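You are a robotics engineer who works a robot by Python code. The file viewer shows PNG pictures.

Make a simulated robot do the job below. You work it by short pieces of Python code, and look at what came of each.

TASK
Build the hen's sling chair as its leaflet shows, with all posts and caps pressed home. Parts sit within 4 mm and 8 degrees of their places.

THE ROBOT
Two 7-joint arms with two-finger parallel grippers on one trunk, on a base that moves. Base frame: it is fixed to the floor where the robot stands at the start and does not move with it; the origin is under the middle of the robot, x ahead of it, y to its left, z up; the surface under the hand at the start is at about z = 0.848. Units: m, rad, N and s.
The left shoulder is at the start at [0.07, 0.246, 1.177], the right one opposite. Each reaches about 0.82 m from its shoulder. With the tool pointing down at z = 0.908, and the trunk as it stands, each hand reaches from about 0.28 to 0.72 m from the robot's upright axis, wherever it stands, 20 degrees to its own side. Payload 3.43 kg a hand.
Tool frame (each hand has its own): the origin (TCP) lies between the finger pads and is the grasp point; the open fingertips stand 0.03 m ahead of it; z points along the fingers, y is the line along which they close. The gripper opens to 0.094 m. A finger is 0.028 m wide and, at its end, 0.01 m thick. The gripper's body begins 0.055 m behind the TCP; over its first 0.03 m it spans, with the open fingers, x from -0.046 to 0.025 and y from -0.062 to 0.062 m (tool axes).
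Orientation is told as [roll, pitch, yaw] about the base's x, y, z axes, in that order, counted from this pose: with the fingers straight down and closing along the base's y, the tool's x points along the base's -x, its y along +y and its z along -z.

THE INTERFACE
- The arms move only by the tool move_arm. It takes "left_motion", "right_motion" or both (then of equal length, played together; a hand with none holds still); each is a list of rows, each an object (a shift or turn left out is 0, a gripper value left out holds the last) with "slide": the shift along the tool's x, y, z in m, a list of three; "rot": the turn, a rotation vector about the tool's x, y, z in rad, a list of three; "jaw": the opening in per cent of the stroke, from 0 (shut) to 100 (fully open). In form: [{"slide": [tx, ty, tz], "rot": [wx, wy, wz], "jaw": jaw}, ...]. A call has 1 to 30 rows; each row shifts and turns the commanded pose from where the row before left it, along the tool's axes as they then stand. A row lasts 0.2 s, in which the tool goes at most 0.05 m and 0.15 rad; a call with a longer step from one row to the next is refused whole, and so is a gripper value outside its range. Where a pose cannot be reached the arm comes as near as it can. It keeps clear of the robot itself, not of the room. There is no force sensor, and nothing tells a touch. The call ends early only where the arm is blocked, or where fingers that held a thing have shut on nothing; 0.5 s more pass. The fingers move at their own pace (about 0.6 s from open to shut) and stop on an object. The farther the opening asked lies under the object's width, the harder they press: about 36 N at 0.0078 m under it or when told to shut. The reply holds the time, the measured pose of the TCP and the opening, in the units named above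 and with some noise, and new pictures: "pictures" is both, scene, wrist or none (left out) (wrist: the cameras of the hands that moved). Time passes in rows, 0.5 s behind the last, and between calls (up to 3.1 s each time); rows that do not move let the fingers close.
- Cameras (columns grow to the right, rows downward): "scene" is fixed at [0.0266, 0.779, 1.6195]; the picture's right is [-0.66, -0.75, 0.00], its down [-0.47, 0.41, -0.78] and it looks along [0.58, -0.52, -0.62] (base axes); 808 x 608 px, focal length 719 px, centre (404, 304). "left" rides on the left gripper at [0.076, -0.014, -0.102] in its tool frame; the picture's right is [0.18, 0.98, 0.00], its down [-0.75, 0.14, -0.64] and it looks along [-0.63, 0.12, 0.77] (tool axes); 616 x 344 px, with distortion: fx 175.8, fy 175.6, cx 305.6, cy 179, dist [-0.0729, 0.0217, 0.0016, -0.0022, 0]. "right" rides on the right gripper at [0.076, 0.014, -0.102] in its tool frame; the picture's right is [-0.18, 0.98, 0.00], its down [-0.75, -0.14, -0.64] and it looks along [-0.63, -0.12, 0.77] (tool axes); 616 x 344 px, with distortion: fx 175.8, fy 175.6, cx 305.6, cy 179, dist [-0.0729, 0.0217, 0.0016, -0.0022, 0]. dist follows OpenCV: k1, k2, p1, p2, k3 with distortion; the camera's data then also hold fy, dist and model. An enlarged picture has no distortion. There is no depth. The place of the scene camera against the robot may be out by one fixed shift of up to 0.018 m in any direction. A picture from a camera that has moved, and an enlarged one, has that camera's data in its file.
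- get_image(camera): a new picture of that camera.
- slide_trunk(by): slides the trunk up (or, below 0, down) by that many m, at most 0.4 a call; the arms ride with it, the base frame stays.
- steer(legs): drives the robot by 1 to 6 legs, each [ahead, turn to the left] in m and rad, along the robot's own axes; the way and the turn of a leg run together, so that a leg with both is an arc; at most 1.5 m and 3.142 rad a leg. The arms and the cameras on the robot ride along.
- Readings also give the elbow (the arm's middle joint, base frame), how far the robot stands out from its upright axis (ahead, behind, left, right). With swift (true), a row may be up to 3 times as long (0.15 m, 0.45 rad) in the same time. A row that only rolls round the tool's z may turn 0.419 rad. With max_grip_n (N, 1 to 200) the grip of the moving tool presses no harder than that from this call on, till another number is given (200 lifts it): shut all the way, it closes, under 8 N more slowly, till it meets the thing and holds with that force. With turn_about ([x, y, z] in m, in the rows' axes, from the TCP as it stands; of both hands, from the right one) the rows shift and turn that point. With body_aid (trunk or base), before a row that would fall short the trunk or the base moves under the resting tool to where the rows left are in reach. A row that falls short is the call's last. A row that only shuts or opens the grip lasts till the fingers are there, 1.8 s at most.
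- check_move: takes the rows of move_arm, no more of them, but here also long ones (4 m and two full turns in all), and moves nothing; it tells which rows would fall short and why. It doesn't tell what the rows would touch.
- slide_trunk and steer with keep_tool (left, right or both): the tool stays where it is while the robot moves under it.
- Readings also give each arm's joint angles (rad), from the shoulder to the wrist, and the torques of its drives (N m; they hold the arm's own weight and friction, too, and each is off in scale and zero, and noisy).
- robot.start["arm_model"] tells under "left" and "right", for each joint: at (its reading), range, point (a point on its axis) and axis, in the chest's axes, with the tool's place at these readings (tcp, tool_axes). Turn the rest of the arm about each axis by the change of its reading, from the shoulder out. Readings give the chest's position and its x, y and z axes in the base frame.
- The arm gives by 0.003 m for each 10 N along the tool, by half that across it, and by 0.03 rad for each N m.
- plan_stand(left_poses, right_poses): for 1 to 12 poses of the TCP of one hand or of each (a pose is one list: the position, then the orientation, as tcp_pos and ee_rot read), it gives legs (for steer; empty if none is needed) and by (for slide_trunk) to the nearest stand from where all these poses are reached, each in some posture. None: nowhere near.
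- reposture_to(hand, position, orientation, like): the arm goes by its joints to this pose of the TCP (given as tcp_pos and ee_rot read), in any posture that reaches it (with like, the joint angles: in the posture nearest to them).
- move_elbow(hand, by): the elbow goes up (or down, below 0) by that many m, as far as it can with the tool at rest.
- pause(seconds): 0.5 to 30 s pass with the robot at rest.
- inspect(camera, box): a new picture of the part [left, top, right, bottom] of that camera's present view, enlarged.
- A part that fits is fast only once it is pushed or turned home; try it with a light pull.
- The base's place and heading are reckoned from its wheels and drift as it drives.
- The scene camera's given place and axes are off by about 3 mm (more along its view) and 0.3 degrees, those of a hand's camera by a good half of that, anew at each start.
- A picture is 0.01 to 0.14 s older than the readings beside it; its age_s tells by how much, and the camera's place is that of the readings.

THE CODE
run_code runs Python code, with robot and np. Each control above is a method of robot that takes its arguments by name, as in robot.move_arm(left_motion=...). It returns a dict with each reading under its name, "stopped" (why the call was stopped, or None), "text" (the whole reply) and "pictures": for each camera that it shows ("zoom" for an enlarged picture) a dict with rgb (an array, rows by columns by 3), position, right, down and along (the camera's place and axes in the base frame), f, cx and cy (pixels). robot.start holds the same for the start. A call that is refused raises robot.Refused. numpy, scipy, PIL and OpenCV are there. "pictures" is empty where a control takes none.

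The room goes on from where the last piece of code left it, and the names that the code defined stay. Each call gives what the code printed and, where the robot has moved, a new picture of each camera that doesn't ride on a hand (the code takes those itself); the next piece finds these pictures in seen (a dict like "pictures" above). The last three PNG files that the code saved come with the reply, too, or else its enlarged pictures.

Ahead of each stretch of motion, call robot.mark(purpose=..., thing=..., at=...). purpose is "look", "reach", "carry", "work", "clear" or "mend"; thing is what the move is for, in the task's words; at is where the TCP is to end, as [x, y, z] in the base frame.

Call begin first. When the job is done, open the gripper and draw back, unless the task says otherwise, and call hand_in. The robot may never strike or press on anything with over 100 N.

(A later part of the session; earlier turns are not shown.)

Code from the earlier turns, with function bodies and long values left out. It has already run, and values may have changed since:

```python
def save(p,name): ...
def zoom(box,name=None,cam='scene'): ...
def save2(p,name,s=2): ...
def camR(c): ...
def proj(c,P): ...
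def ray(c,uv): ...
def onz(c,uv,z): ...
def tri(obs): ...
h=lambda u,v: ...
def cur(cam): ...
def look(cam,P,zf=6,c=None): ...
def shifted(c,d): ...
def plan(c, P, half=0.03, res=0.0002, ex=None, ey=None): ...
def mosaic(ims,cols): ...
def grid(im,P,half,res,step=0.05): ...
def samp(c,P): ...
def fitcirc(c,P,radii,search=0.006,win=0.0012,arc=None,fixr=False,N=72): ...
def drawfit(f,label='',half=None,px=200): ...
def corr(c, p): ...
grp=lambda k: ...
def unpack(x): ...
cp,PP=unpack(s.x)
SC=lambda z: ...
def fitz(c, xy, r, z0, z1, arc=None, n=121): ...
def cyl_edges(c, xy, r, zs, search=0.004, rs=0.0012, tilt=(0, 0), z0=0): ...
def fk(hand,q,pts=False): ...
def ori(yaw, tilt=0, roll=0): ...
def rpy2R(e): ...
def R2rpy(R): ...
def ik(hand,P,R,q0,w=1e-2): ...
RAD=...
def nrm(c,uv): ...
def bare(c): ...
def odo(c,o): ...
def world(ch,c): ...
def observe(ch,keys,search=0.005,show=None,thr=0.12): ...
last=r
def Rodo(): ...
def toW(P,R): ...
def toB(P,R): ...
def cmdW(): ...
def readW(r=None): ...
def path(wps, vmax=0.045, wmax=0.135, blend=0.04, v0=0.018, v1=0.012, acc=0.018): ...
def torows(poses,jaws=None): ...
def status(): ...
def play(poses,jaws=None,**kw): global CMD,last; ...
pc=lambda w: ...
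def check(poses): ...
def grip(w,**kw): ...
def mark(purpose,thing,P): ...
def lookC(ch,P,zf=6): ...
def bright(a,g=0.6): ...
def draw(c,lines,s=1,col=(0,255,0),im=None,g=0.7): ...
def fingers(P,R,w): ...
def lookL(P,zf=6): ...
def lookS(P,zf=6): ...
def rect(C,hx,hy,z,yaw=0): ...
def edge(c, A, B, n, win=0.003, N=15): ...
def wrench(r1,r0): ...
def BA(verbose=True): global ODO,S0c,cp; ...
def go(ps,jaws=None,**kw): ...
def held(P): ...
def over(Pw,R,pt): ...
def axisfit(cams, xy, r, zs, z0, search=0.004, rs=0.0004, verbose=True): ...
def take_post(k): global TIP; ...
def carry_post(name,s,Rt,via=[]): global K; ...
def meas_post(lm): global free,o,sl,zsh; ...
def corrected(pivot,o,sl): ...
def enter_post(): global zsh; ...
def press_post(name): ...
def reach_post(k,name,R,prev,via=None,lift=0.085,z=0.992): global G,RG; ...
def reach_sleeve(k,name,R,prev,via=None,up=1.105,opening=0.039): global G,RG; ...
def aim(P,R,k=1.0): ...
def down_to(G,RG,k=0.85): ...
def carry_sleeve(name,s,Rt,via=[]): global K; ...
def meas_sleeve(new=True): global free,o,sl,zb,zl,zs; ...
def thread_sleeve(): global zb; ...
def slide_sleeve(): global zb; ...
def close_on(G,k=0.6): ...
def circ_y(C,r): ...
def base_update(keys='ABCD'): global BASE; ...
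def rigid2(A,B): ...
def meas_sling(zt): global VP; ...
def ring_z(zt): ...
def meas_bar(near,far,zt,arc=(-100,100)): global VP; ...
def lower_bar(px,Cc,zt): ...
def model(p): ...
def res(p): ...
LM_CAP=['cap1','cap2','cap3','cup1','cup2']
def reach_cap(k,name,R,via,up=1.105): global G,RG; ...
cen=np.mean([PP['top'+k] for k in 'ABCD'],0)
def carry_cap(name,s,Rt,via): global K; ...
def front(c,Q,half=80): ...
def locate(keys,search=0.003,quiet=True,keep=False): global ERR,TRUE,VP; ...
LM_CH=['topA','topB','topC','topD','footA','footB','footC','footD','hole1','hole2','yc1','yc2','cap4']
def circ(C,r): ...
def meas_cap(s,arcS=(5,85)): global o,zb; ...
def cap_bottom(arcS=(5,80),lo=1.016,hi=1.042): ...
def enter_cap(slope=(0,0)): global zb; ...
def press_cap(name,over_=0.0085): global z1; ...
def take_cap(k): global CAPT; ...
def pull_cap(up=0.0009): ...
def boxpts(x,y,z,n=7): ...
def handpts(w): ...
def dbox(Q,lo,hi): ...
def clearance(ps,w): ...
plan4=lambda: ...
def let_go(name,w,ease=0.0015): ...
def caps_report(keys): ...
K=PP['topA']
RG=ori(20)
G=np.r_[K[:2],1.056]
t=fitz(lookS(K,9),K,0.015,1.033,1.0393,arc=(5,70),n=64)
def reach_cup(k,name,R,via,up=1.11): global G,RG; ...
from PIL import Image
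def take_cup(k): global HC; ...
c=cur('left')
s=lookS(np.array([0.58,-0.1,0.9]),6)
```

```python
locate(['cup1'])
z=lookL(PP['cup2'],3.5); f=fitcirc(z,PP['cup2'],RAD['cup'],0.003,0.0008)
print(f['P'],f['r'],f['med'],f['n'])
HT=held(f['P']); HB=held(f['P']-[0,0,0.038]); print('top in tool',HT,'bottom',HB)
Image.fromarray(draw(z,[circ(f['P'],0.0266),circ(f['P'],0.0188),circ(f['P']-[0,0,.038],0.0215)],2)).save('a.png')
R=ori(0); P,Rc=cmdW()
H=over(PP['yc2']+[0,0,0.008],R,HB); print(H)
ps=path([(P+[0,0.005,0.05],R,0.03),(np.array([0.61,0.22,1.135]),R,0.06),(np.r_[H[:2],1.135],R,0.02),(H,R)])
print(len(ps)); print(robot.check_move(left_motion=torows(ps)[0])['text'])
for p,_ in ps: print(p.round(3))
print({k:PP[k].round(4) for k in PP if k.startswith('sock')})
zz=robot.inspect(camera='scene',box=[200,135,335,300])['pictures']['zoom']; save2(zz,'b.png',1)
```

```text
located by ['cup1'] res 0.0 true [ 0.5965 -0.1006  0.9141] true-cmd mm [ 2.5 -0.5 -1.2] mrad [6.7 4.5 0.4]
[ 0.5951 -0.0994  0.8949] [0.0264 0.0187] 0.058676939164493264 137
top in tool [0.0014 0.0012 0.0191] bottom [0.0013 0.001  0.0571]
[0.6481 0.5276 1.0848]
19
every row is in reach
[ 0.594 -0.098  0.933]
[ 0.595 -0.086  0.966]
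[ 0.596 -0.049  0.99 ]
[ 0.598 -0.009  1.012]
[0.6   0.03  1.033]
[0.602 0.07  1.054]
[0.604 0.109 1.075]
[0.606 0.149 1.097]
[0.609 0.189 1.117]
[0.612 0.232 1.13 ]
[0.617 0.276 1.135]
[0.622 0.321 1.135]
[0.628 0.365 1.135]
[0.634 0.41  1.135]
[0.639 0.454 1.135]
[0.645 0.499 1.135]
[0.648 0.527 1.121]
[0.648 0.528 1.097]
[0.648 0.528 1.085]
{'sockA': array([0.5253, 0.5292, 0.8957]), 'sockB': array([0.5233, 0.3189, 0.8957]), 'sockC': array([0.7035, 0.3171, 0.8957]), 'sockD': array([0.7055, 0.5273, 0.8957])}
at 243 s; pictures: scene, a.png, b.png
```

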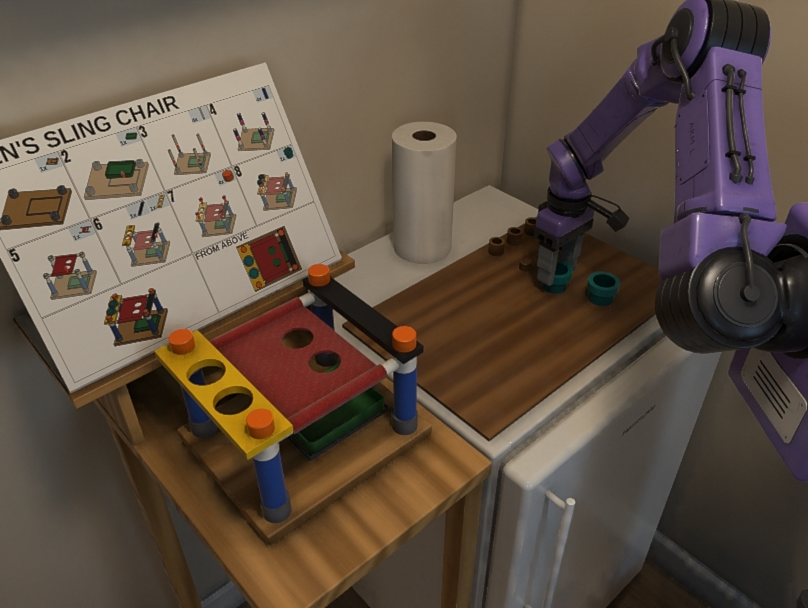

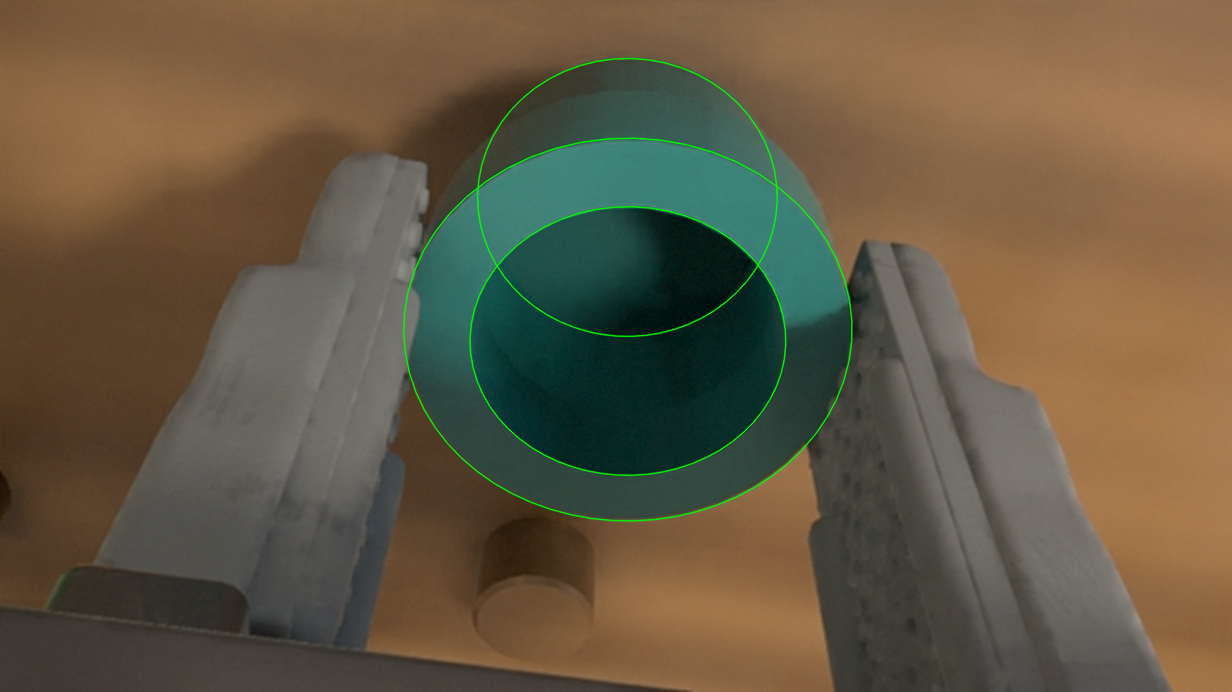

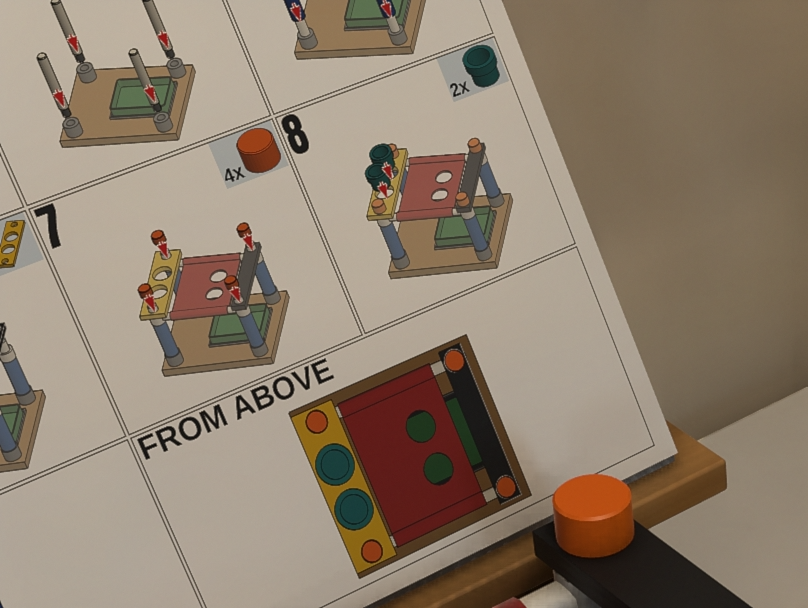

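```python
mark('carry','first cup',over(PP['yc2']-[0,0,0.024],R,HB))
go(ps)
locate(list(LM_CH)+['yc1'])
B=TRUE[0]+TRUE[1]@HB; T=TRUE[0]+TRUE[1]@HT
print('bottom - hole mm',((B-PP['yc2'])*1e3).round(1))
z=lookL(B,3.5); f=fitcirc(z,T,RAD['cup'],0.002,0.0008); print('in hand',held(f['P']),HT,f['r'],f['med'])
Image.fromarray(draw(z,[circ(T,0.0266),circ(B,0.0215),circ(PP['yc2'],0.0231),circ(PP['yc1'],0.0231)],2)).save('a.png')
s=lookS(B,6); Image.fromarray(draw(s,[circ(T,0.0266),circ(B,0.0215),circ(PP['yc2'],0.0231),circ(PP['yc1'],0.0231)],1)).save('b.png')
save2(z,'c.png')
```

```text
t 247.6 stop None | tcp [0.6488 0.5263 1.0863] read-cmd mm [ 0.7 -1.4  1.5] mrad [ 4.   4.  -1.8] grip 0.0516 
   q [2.656, 0.737, -1.377, 1.086, 0.805, -1.517, -0.459] tau [5.05, -14.59, -2.01, -6.78, -0.05, 0.13, 0.0] chest 1.1765
located by ['footC', 'hole1', 'hole2', 'yc1'] res 1.2 true [0.6489 0.5272 1.0849] true-cmd mm [ 0.8 -0.4  0.1] mrad [ 3.5  5.  -1.1]
bottom - hole mm [ 0.5 -0.2  8.1]
in hand [-0.0009  0.001   0.0191] [0.0014 0.0012 0.0191] [0.0265 0.0189] 0.055121489369338444
at 248 s; pictures: scene, a.png, b.png, c.png
```

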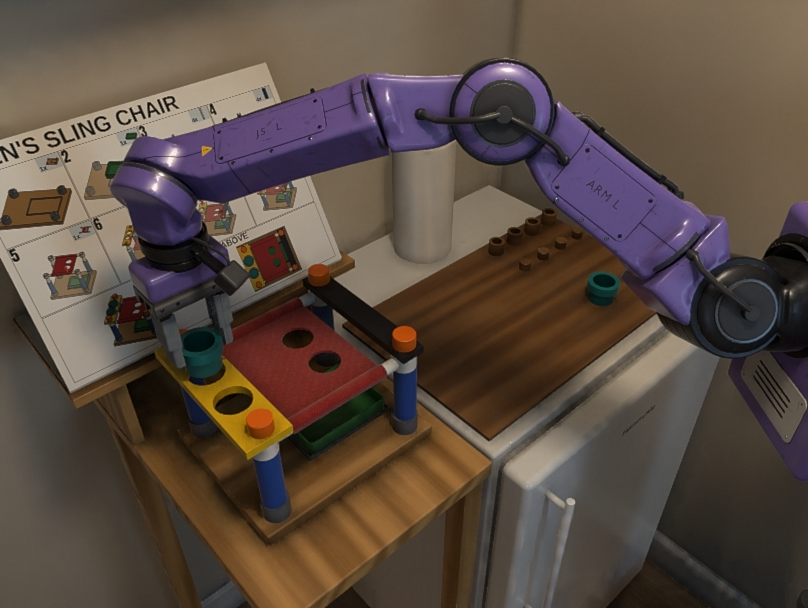

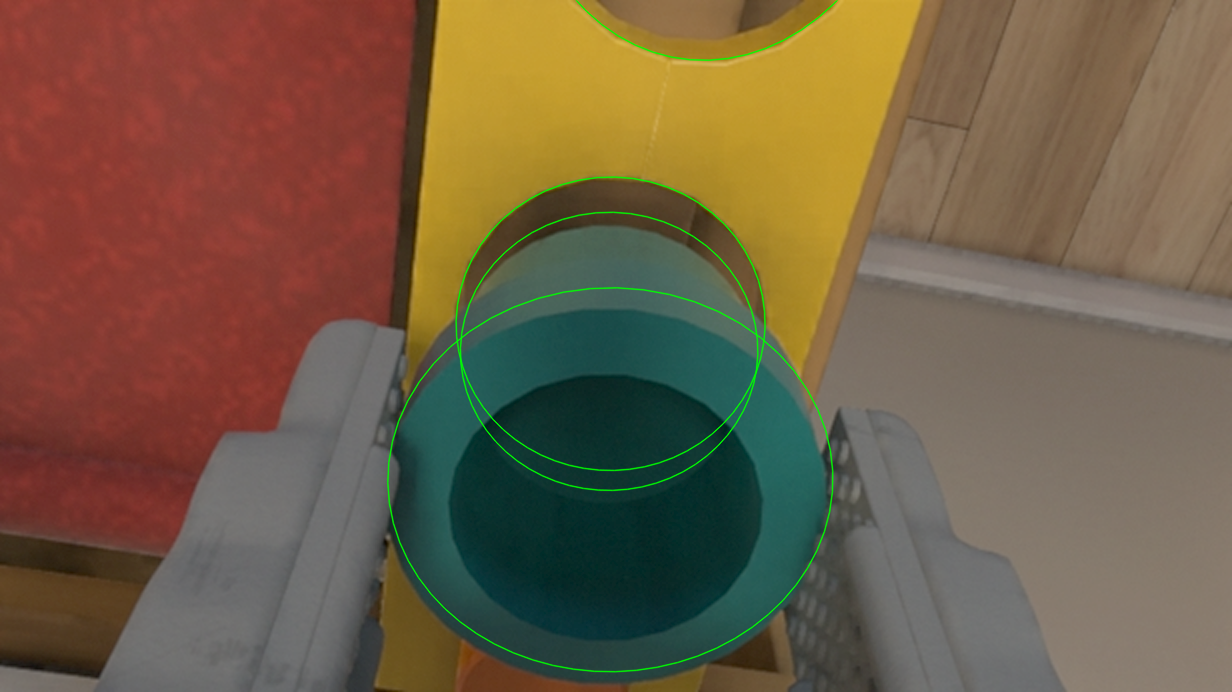

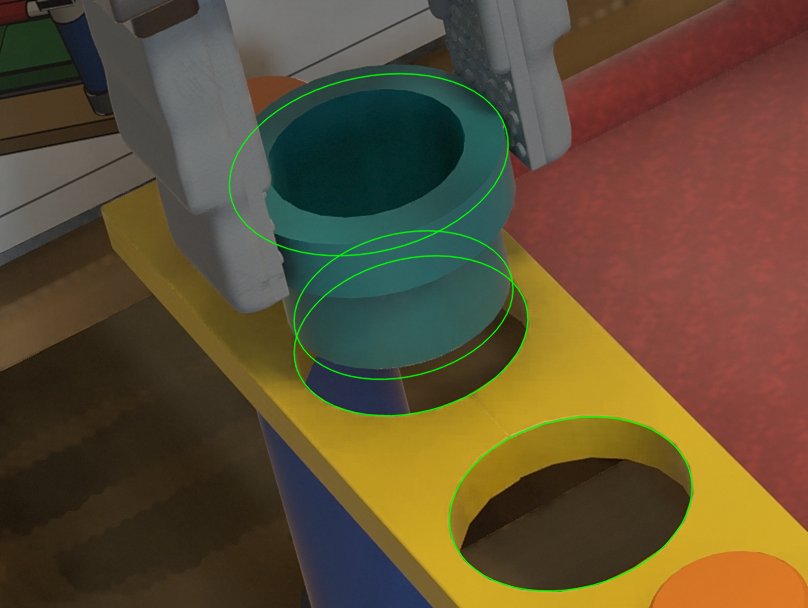

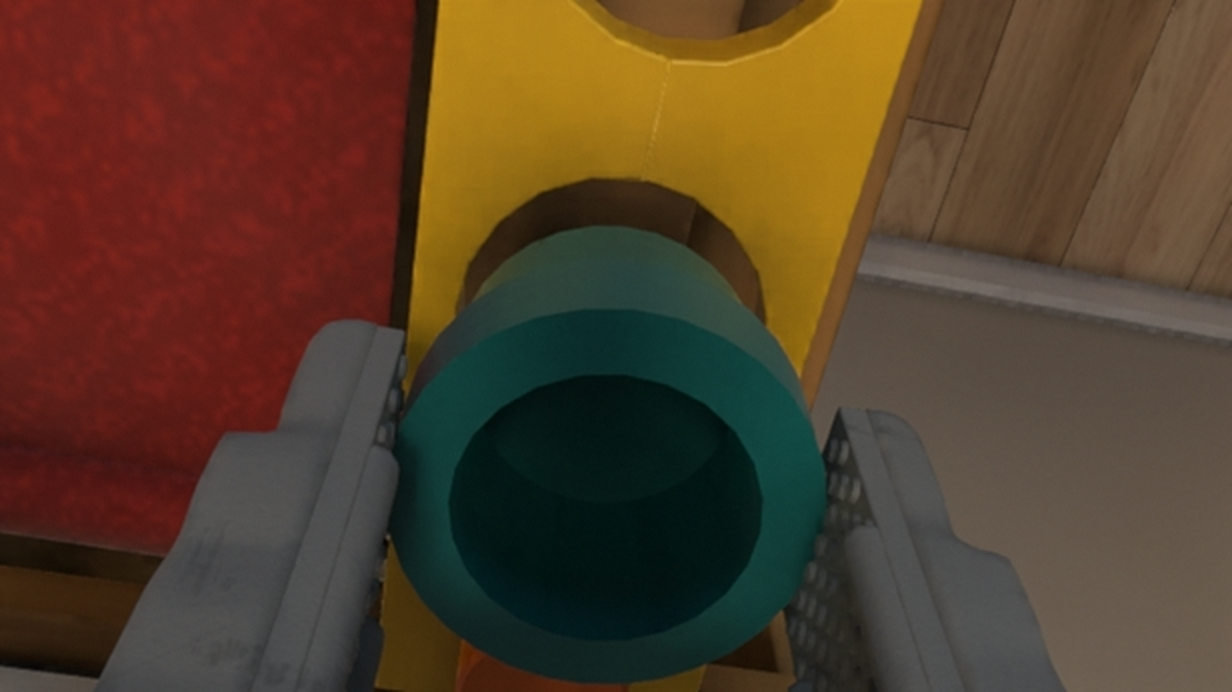

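```python
def cup_in_hand(hole,show=True):
    global HT,HB
    T=TRUE[0]+TRUE[1]@HT; B=TRUE[0]+TRUE[1]@HB
    z=lookL((T+B)/2,3.2); s=lookS(B,6)
    f=fitcirc(z,T,RAD['cup'],0.004,0.0008); g=fitcirc(s,f['P'],[0.0188],0.003,0.0008)
    T2,e=tri([(z,f['uv']),(s,g['uv'])]); print('top L',f['P'],f['r'],'S',g['P'],g['r'],'tri',T2,e*1e3)
    B0=f['P']-[0,0,0.038]
    fb=fitcirc(z,B0,[0.0215],0,0.0012,arc=front(z,B0,45),fixr=True); gb=fitcirc(s,B0,[0.0215],0,0.0015,arc=front(s,B0,80),fixr=True)
    gr=fitcirc(s,gb['P'],[0.0215],0,0.001,arc=front(s,B0,85))
    B2,e=tri([(z,fb['uv']),(s,gb['uv'])]); print('bot L',fb['P'],fb['med'],'S',gb['P'],gb['med'],'free r',gr['r'],'tri',B2,e*1e3)
    HT=held(f['P']); HB=held((fb['P']+gb['P'])/2)
    T=TRUE[0]+TRUE[1]@HT; B=TRUE[0]+TRUE[1]@HB
    print('HT',HT,'HB',HB,'top-hole',((T-PP[hole])*1e3).round(1),'bottom-hole',((B-PP[hole])*1e3).round(1))
    if show:
        L=[circ(T,0.0266),circ(T,0.0188),circ(B,0.0215),circ(PP[hole],0.0231)]
        Image.fromarray(draw(z,L,2)).save('a.png'); Image.fromarray(draw(s,L,1)).save('b.png')
cup_in_hand('yc2')
```

```text
top L [0.6497 0.5283 1.0658] [0.0265 0.0189] S [0.6505 0.5274 1.0658] [0.0188] tri [0.6486 0.5281 1.0674] [0.0048 0.0048]
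bot L [0.6491 0.5283 1.0278] 0.040272968075469665 S [0.6502 0.5276 1.0278] 0.08202878556125628 free r [0.022] tri [0.6483 0.5282 1.0295] [0.0836 0.0836]
HT [-0.0009  0.001   0.0191] HB [-0.0011  0.0005  0.0571] top-hole [ 2.8 -0.3 46.1] bottom-hole [ 2.8 -0.7  8.1]
at 248 s; pictures: a.png, b.png
```

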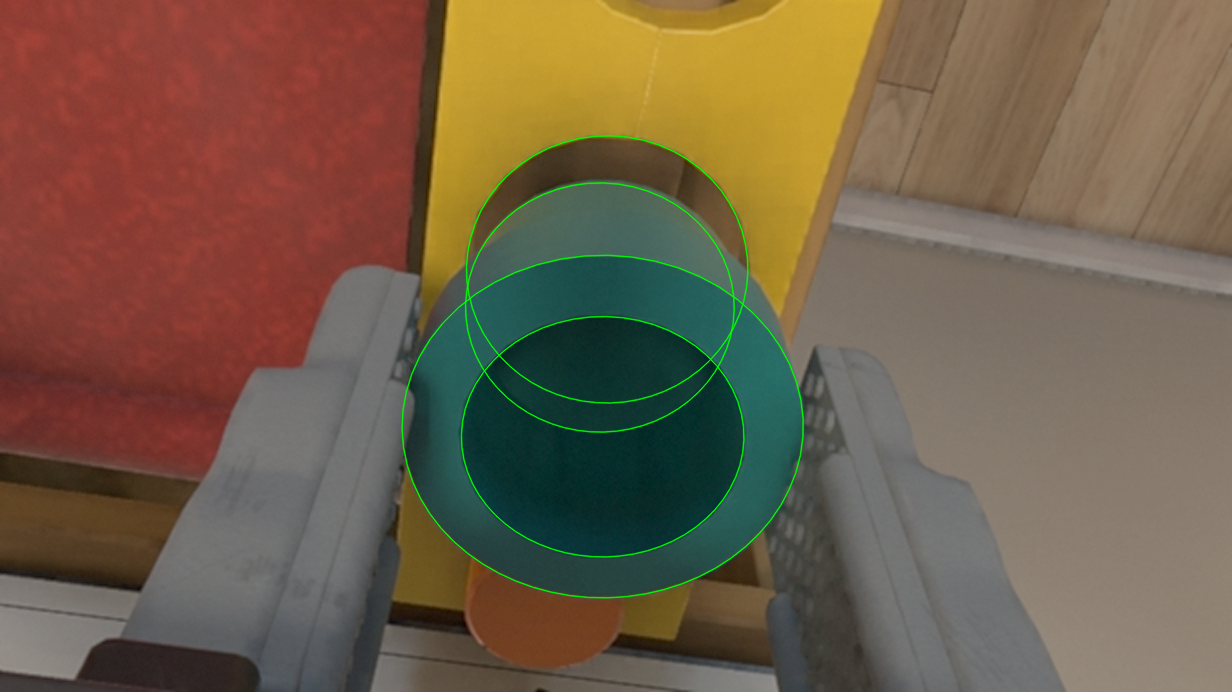

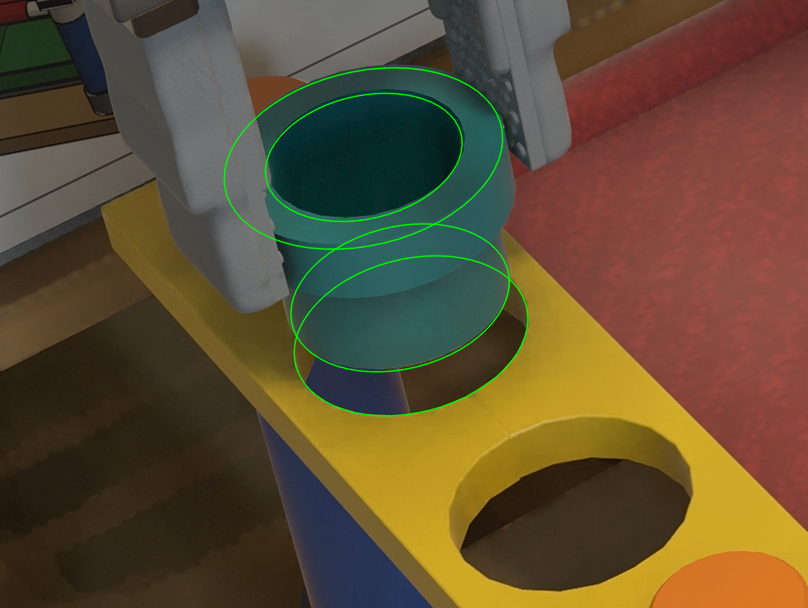

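```python
P,R=cmdW(); Q=P+[-0.0019,0.0004,-0.0065]
play([(np.r_[Q[:2],P[2]-0.003],R),(Q,R)]); free=last
locate(list(LM_CH)+['yc1']); cup_in_hand('yc2')
```

```text
t 248.4 stop None | tcp [0.6463 0.5284 1.0789] read-cmd mm [0.1 0.4 0.6] mrad [ 4.   2.  -1.8] grip 0.0516 
   q [2.653, 0.742, -1.375, 1.098, 0.799, -1.496, -0.473] tau [4.4, -14.09, -2.24, -6.7, -0.02, 0.15, -0.06] chest 1.1765
located by ['footC', 'hole1', 'hole2', 'yc1'] res 1.2 true [0.647  0.5295 1.0794] true-cmd mm [0.8 1.5 1.1] mrad [ 2.7  3.2 -1.5]
top L [0.6473 0.5291 1.0603] [0.0264 0.0188] S [0.6476 0.5288 1.0603] [0.0188] tri [0.6469 0.5291 1.0609] [0.0113 0.0113]
bot L [0.647  0.5292 1.0223] 0.038088495398947916 S [0.6474 0.5289 1.0223] 0.08117342833696348 free r [0.022] tri [0.6467 0.5291 1.023 ] [0.0294 0.0294]
HT [-0.0004 -0.0004  0.0191] HB [-0.0004 -0.0006  0.0571] top-hole [ 0.5  0.5 40.6] bottom-hole [0.3 0.4 2.6]
at 248 s; pictures: scene, a.png, b.png
```

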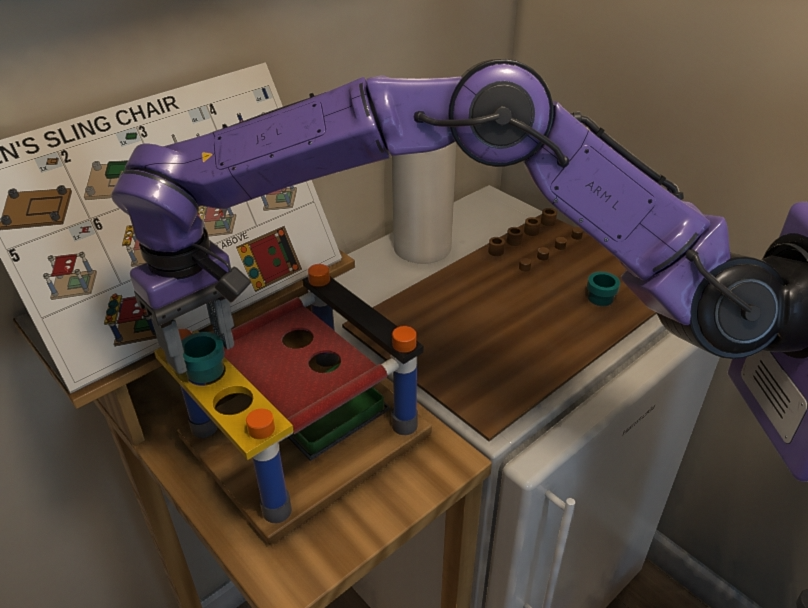

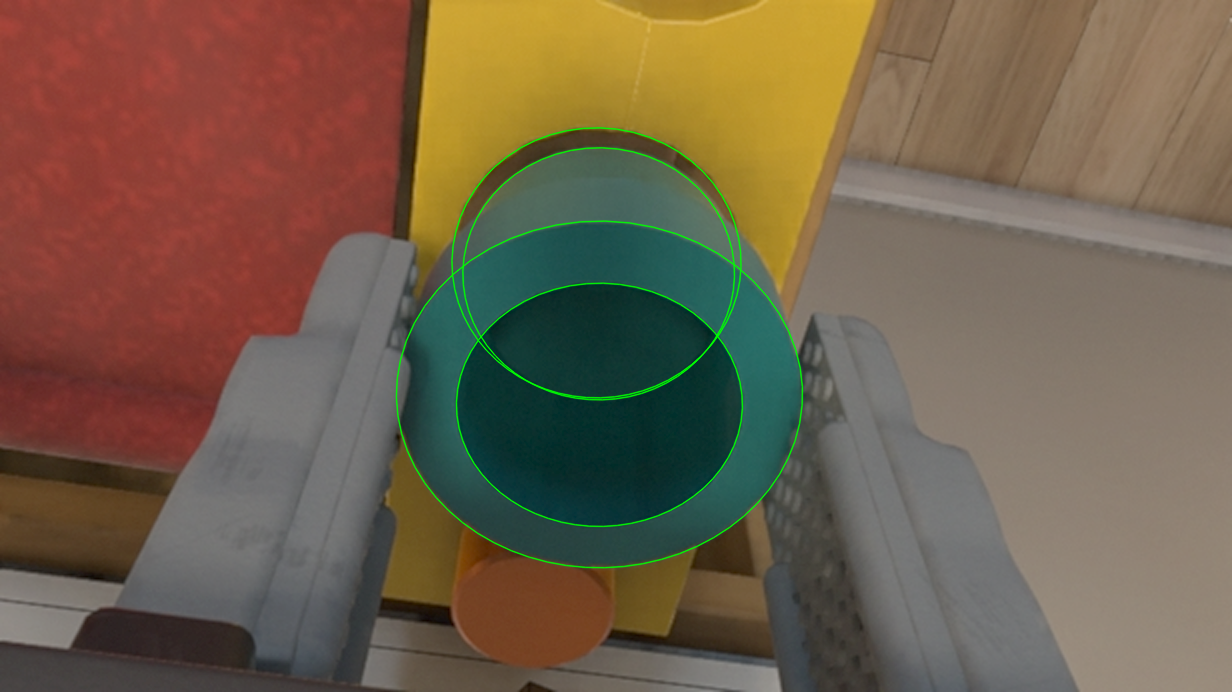

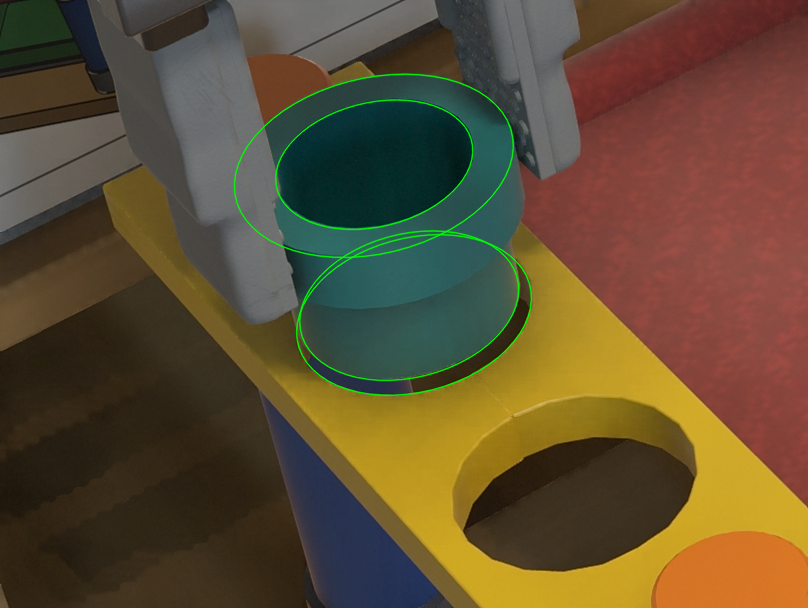

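```python
P,R=cmdW(); xy=P[:2]+[-0.0002,-0.0004]
play([(np.r_[xy,P[2]-d],R) for d in (0.003,0.008)])
w=wrench(last,free); lag=readW()[0][2]-cmdW()[0][2]; print('wrench',w,'lag',lag)
if abs(w[2])<5 and lag<0.0028:
    play([(np.r_[xy,P[2]-d],R) for d in (0.013,0.020,0.025,0.0268)])
    print('wrench',wrench(last,free))
locate(list(LM_CH)+['yc1'])
def cup_top(hole,z0=None):
    T=np.r_[PP[hole][:2],z0 or 1.034]; z=lookL(T,3.2); s=lookS(T,6)
    f=fitcirc(z,T,RAD['cup'],0.004,0.0008); g=fitcirc(s,f['P'],[0.0188],0.003,0.0008)
    T2,e=tri([(z,f['uv']),(s,g['uv'])]); print('top',T2,e*1e3,'top-hole',((T2-PP[hole])*1e3).round(1))
    save2(z,'a.png'); save2(s,'b.png',1); return T2
T2=cup_top('yc2',TRUE[0][2]-0.019)
```

```text
t 249.3 stop None | tcp [0.6472 0.5266 1.0713] read-cmd mm [ 1.2 -1.   1. ] mrad [ 4.   4.  -1.8] grip 0.0516 
   q [2.646, 0.749, -1.367, 1.108, 0.794, -1.473, -0.483] tau [4.82, -15.11, -2.48, -6.94, -0.03, 0.07, -0.04] chest 1.1765
wrench [ 1.56  1.33 -2.   -0.17  0.22 -0.02] lag 0.0009669413399768789
t 250.5 stop None | tcp [0.6462 0.5271 1.053 ] read-cmd mm [ 0.2 -0.5  1.5] mrad [ 4.   2.  -1.8] grip 0.0516 
   q [2.628, 0.766, -1.349, 1.127, 0.784, -1.422, -0.51] tau [5.14, -14.2, -2.52, -6.1, -0.1, 0.08, -0.06] chest 1.1771
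wrench [ 3.32  2.   -0.27 -0.35  0.53  0.  ]
located by ['footC', 'hole1', 'hole2', 'yc1'] res 0.8 true [0.647  0.5271 1.0525] true-cmd mm [ 1.  -0.5  1. ] mrad [ 4.1  3.3 -1. ]
top [0.6466 0.5287 1.0343] [0.0449 0.0449] top-hole [-0.3  0.  14.6]
at 251 s; pictures: scene, a.png, b.png
```

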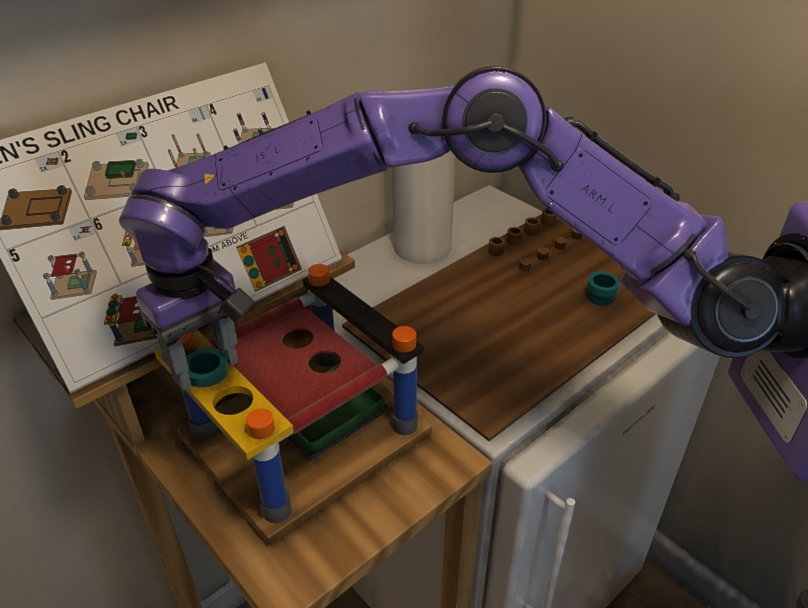

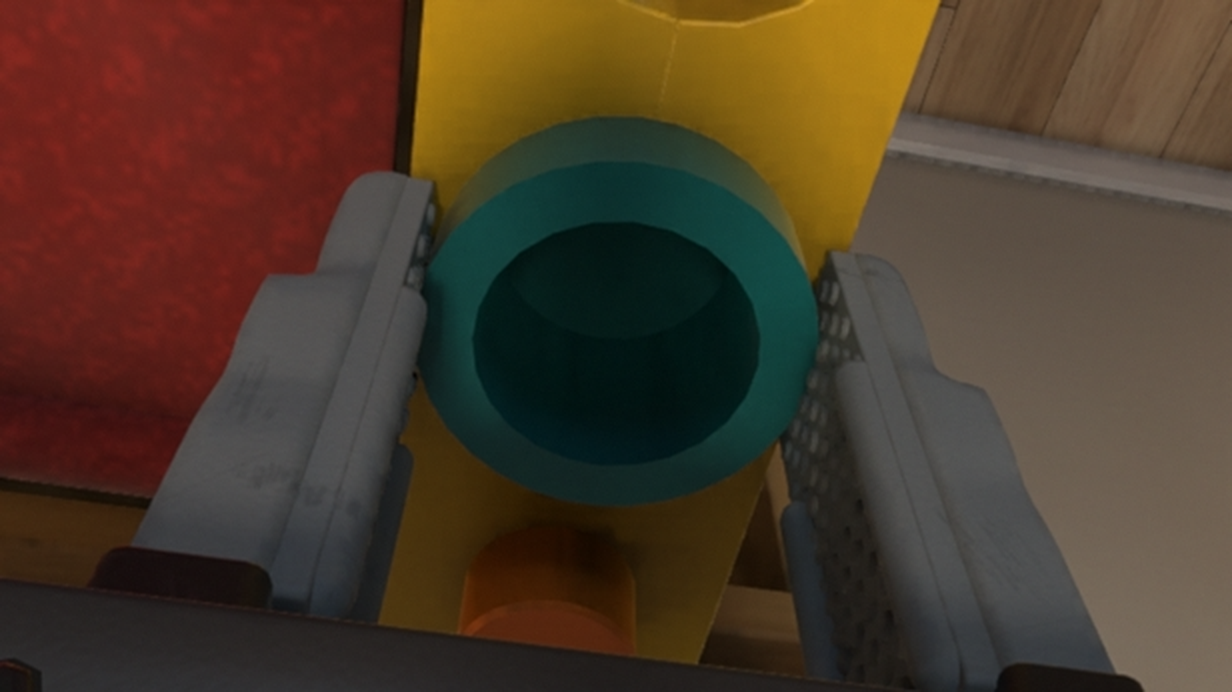

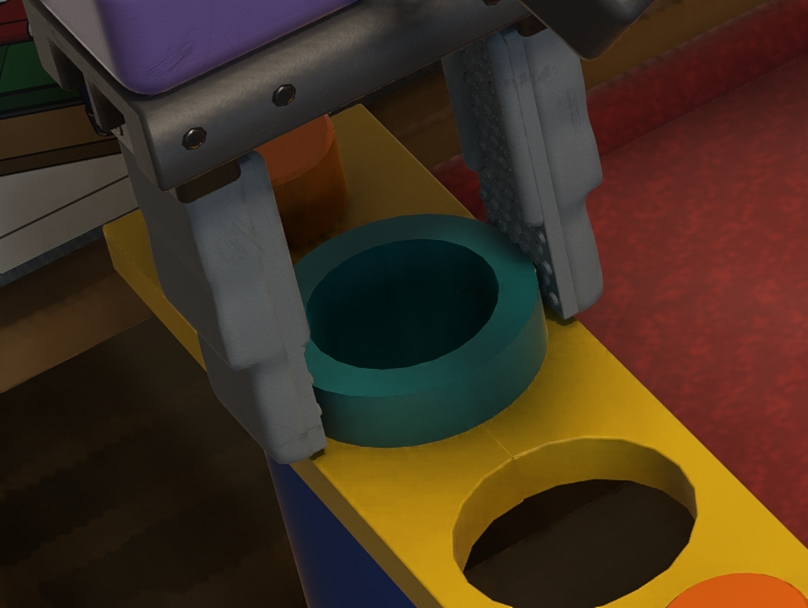

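```python
P,R=cmdW(); mark('clear','first cup',np.r_[P[:2],1.10]); grip(0.07)
LM_CAP=['cup1']
reach_cup('cup1','second cup',ori(0),[(np.array([0.60,0.22,1.105]),ori(0),0.06),(np.array([0.56,0.02,1.005]),ori(0),0.06)],up=1.11)
s=lookS(PP['yc2'],6); save2(s,'b.png',1); save2(cur('left'),'a.png')
print(fitz(s,PP['yc2'],0.0266,1.014,1.040))
```

```text
t 251.4 stop None | tcp [0.6457 0.5274 1.052 ] read-cmd mm [-0.3 -0.2  0.5] mrad [ 4.   2.  -1.8] grip 0.0696 
   q [2.628, 0.766, -1.349, 1.127, 0.784, -1.421, -0.51] tau [5.39, -13.98, -2.69, -7.2, -0.02, -0.05, 0.04] chest 1.1771
t 255.8 stop None | tcp [ 0.521  -0.1303  0.9379] read-cmd mm [ 0.1  0.4 -0.9] mrad [ 4.   4.  -1.8] grip 0.0696 
   q [2.508, -0.201, 0.061, 1.906, 0.401, -0.698, 0.792] tau [13.15, 2.16, -0.74, -5.25, 0.0, 0.15, -0.04] chest 1.1771
located by ['cup1'] res 0.1 true [ 0.5216 -0.1313  0.9382] true-cmd mm [ 0.7 -0.6 -0.6] mrad [ 3.7  3.7 -2. ]
off [ 1.2  0.1 -0.6]
[(np.float64(1.0196), 51.5), (np.float64(1.0335), 17.2), (np.float64(1.0177), 2.8), (np.float64(1.0238), 1.3)]
at 256 s; pictures: scene, b.png, a.png
```

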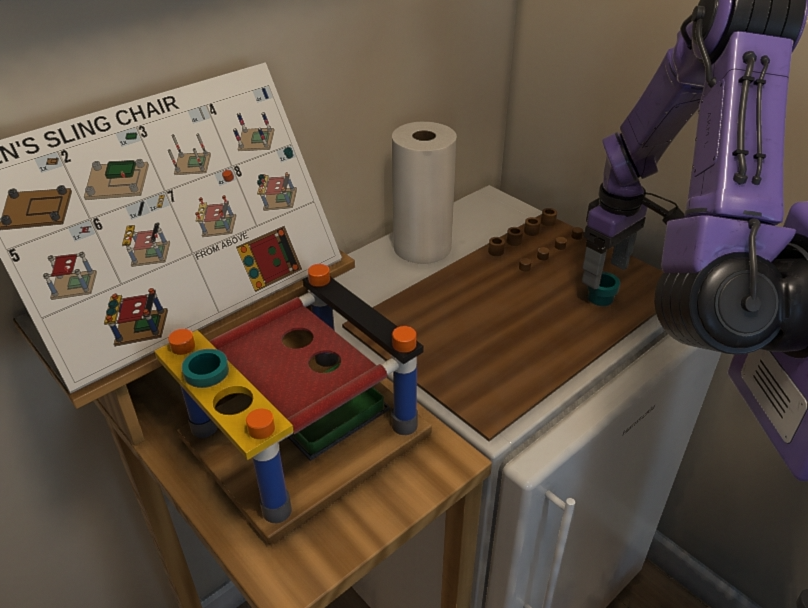

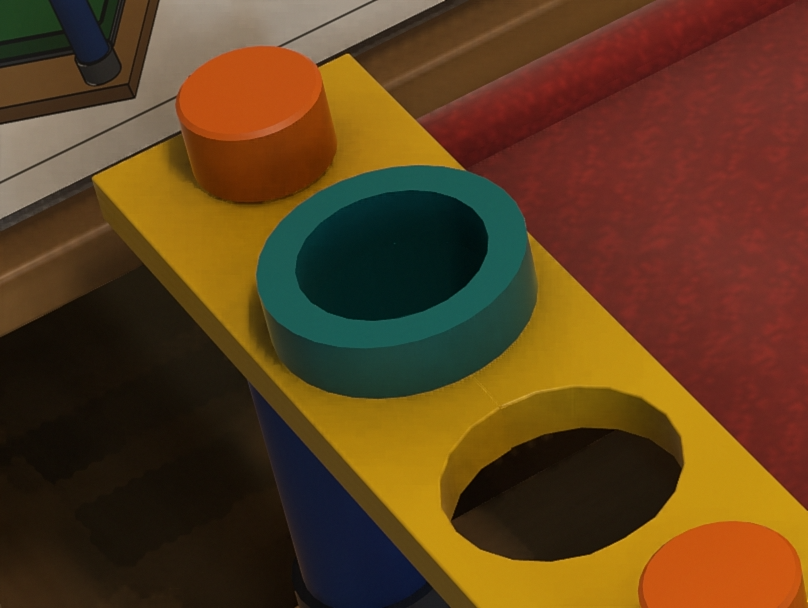

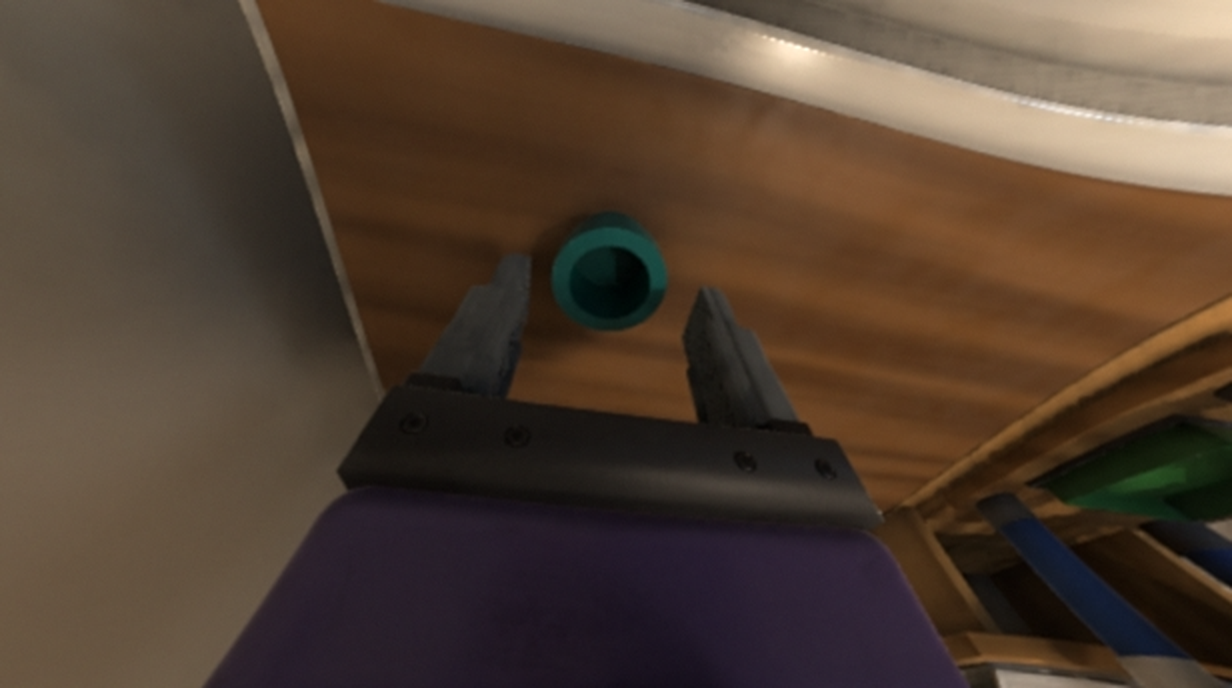

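```python
take_cup('cup1')
# the seated cup and the open hole, measured from the fixed camera
s=lookS(PP['yc2'],6); g=fitcirc(s,np.r_[PP['yc2'][:2],1.0336],RAD['cup'],0.002,0.0008); print('cup in far hole',g['P'],g['r'],g['med']); PP['cup3']=g['P']
s=lookS(PP['yc1'],6); g=fitcirc(s,PP['yc1'],[0.0231],0.002,0.0008); print('near hole',g['P'],PP['yc1'],g['r'],g['med'])
HT=np.array([0.0003,0.0006,0.0187]); HB=HT+[0,0,0.038]
R=ori(0); P,Rc=cmdW()
H=over(PP['yc1']+[-0.0008,0.0003,0.0055],R,HB); print(H)
ps=path([(P+[0.003,0.005,0.045],R,0.03),(np.array([0.565,0.03,1.015]),R,0.06),(np.array([0.595,0.22,1.13]),R,0.06),(np.r_[H[:2],1.13],R,0.02),(H,R)])
print(len(ps)); print(robot.check_move(left_motion=torows(ps)[0])['text'])
for p,_ in ps: print(p.round(3))
save2(cur('left'),'a.png')
```

```text
t 257.8 stop None | tcp [ 0.521  -0.1302  0.9121] read-cmd mm [ 1.   0.7 -2.3] mrad [ 4.2  2.2 -3.1] grip 0.0512 
   q [2.44, -0.204, 0.058, 1.895, 0.391, -0.63, 0.768] tau [13.66, 2.41, -0.63, -4.37, 0.06, -0.06, 0.05] chest 1.1771
cup in far hole [0.6465 0.5284 1.0336] [0.0265 0.0188] 0.05241589949906908
near hole [0.5848 0.5293 1.0197] [0.5848 0.5293 1.0197] [0.023] 0.07936932621087356
[0.5843 0.529  1.0819]
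20
every row is in reach
[ 0.521 -0.129  0.932]
[ 0.526 -0.114  0.961]
[ 0.537 -0.075  0.978]
[ 0.548 -0.035  0.992]
[0.558 0.005 1.007]
[0.567 0.044 1.025]
[0.573 0.082 1.047]
[0.579 0.12  1.069]
[0.585 0.157 1.092]
[0.59  0.195 1.113]
[0.593 0.237 1.126]
[0.593 0.281 1.13 ]
[0.591 0.325 1.13 ]
[0.59  0.369 1.13 ]
[0.588 0.413 1.13 ]
[0.587 0.457 1.13 ]
[0.585 0.5   1.13 ]
[0.584 0.528 1.117]
[0.584 0.529 1.094]
[0.584 0.529 1.082]
at 258 s; pictures: scene, a.png
```

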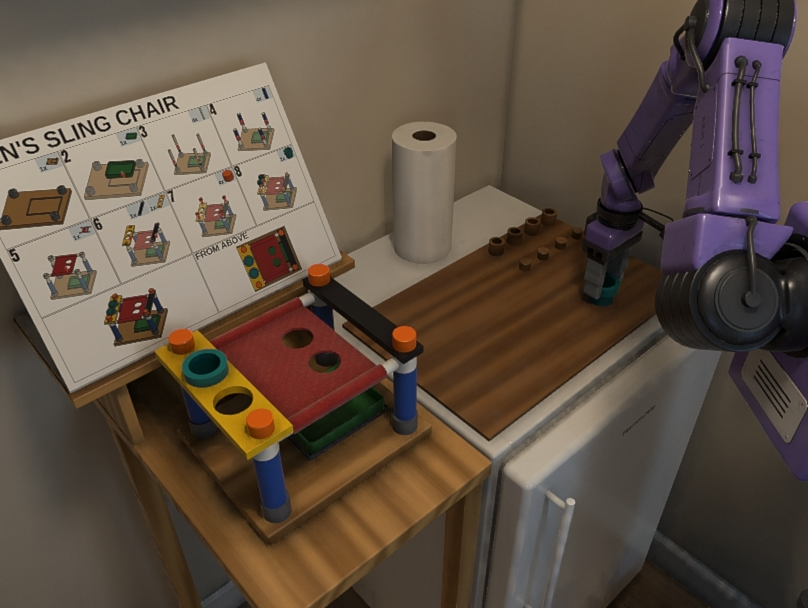

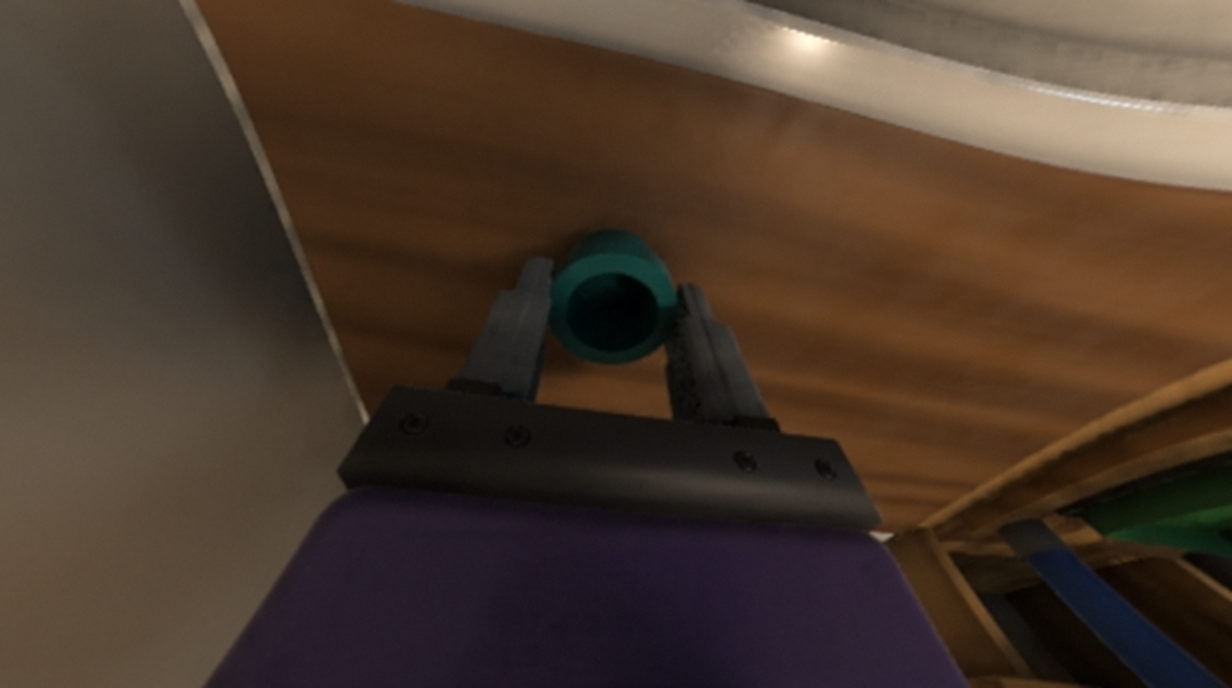

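```python
H=np.array([0.5841,0.5285,1.0805])
ps=path([(P+[0.003,0.005,0.045],R,0.03),(np.array([0.565,0.03,1.015]),R,0.06),(np.array([0.595,0.22,1.13]),R,0.06),(np.r_[H[:2],1.133],R,0.02),(H,R)],v1=0.009)
mark('carry','second cup',np.r_[H[:2],1.052])
go(ps); free=last
locate(list(LM_CH)); cup_in_hand('yc1')
```

```text
t 262.5 stop None | tcp [0.5829 0.5294 1.0809] read-cmd mm [-1.2  0.9  0.4] mrad [ 2.   2.  -1.8] grip 0.0512 
   q [2.69, 0.606, -1.517, 1.379, 0.852, -1.391, -0.688] tau [3.53, -13.5, -3.23, -6.36, -0.03, 0.13, -0.02] chest 1.1775
located by ['footB', 'hole1'] res 0.4 true [0.5823 0.5302 1.0816] true-cmd mm [-1.8  1.7  1.1] mrad [ 2.3  3.5 -2.7]
top L [0.5846 0.5298 1.0629] [0.0267 0.019 ] S [0.5846 0.5292 1.0629] [0.0188] tri [0.5838 0.5296 1.0639] [0.1343 0.1343]
bot L [0.5837 0.5296 1.0249] 0.0838868600540315 S [0.5844 0.5293 1.0249] 0.12107112317659603 free r [0.0221] tri [0.5833 0.5296 1.0259] [0.0909 0.0909]
HT [-0.0023 -0.0004  0.0187] HB [-0.0019 -0.0009  0.0567] top-hole [-0.2  0.5 43.2] bottom-hole [-0.8  0.1  5.2]
at 263 s; pictures: scene, a.png, b.png
```

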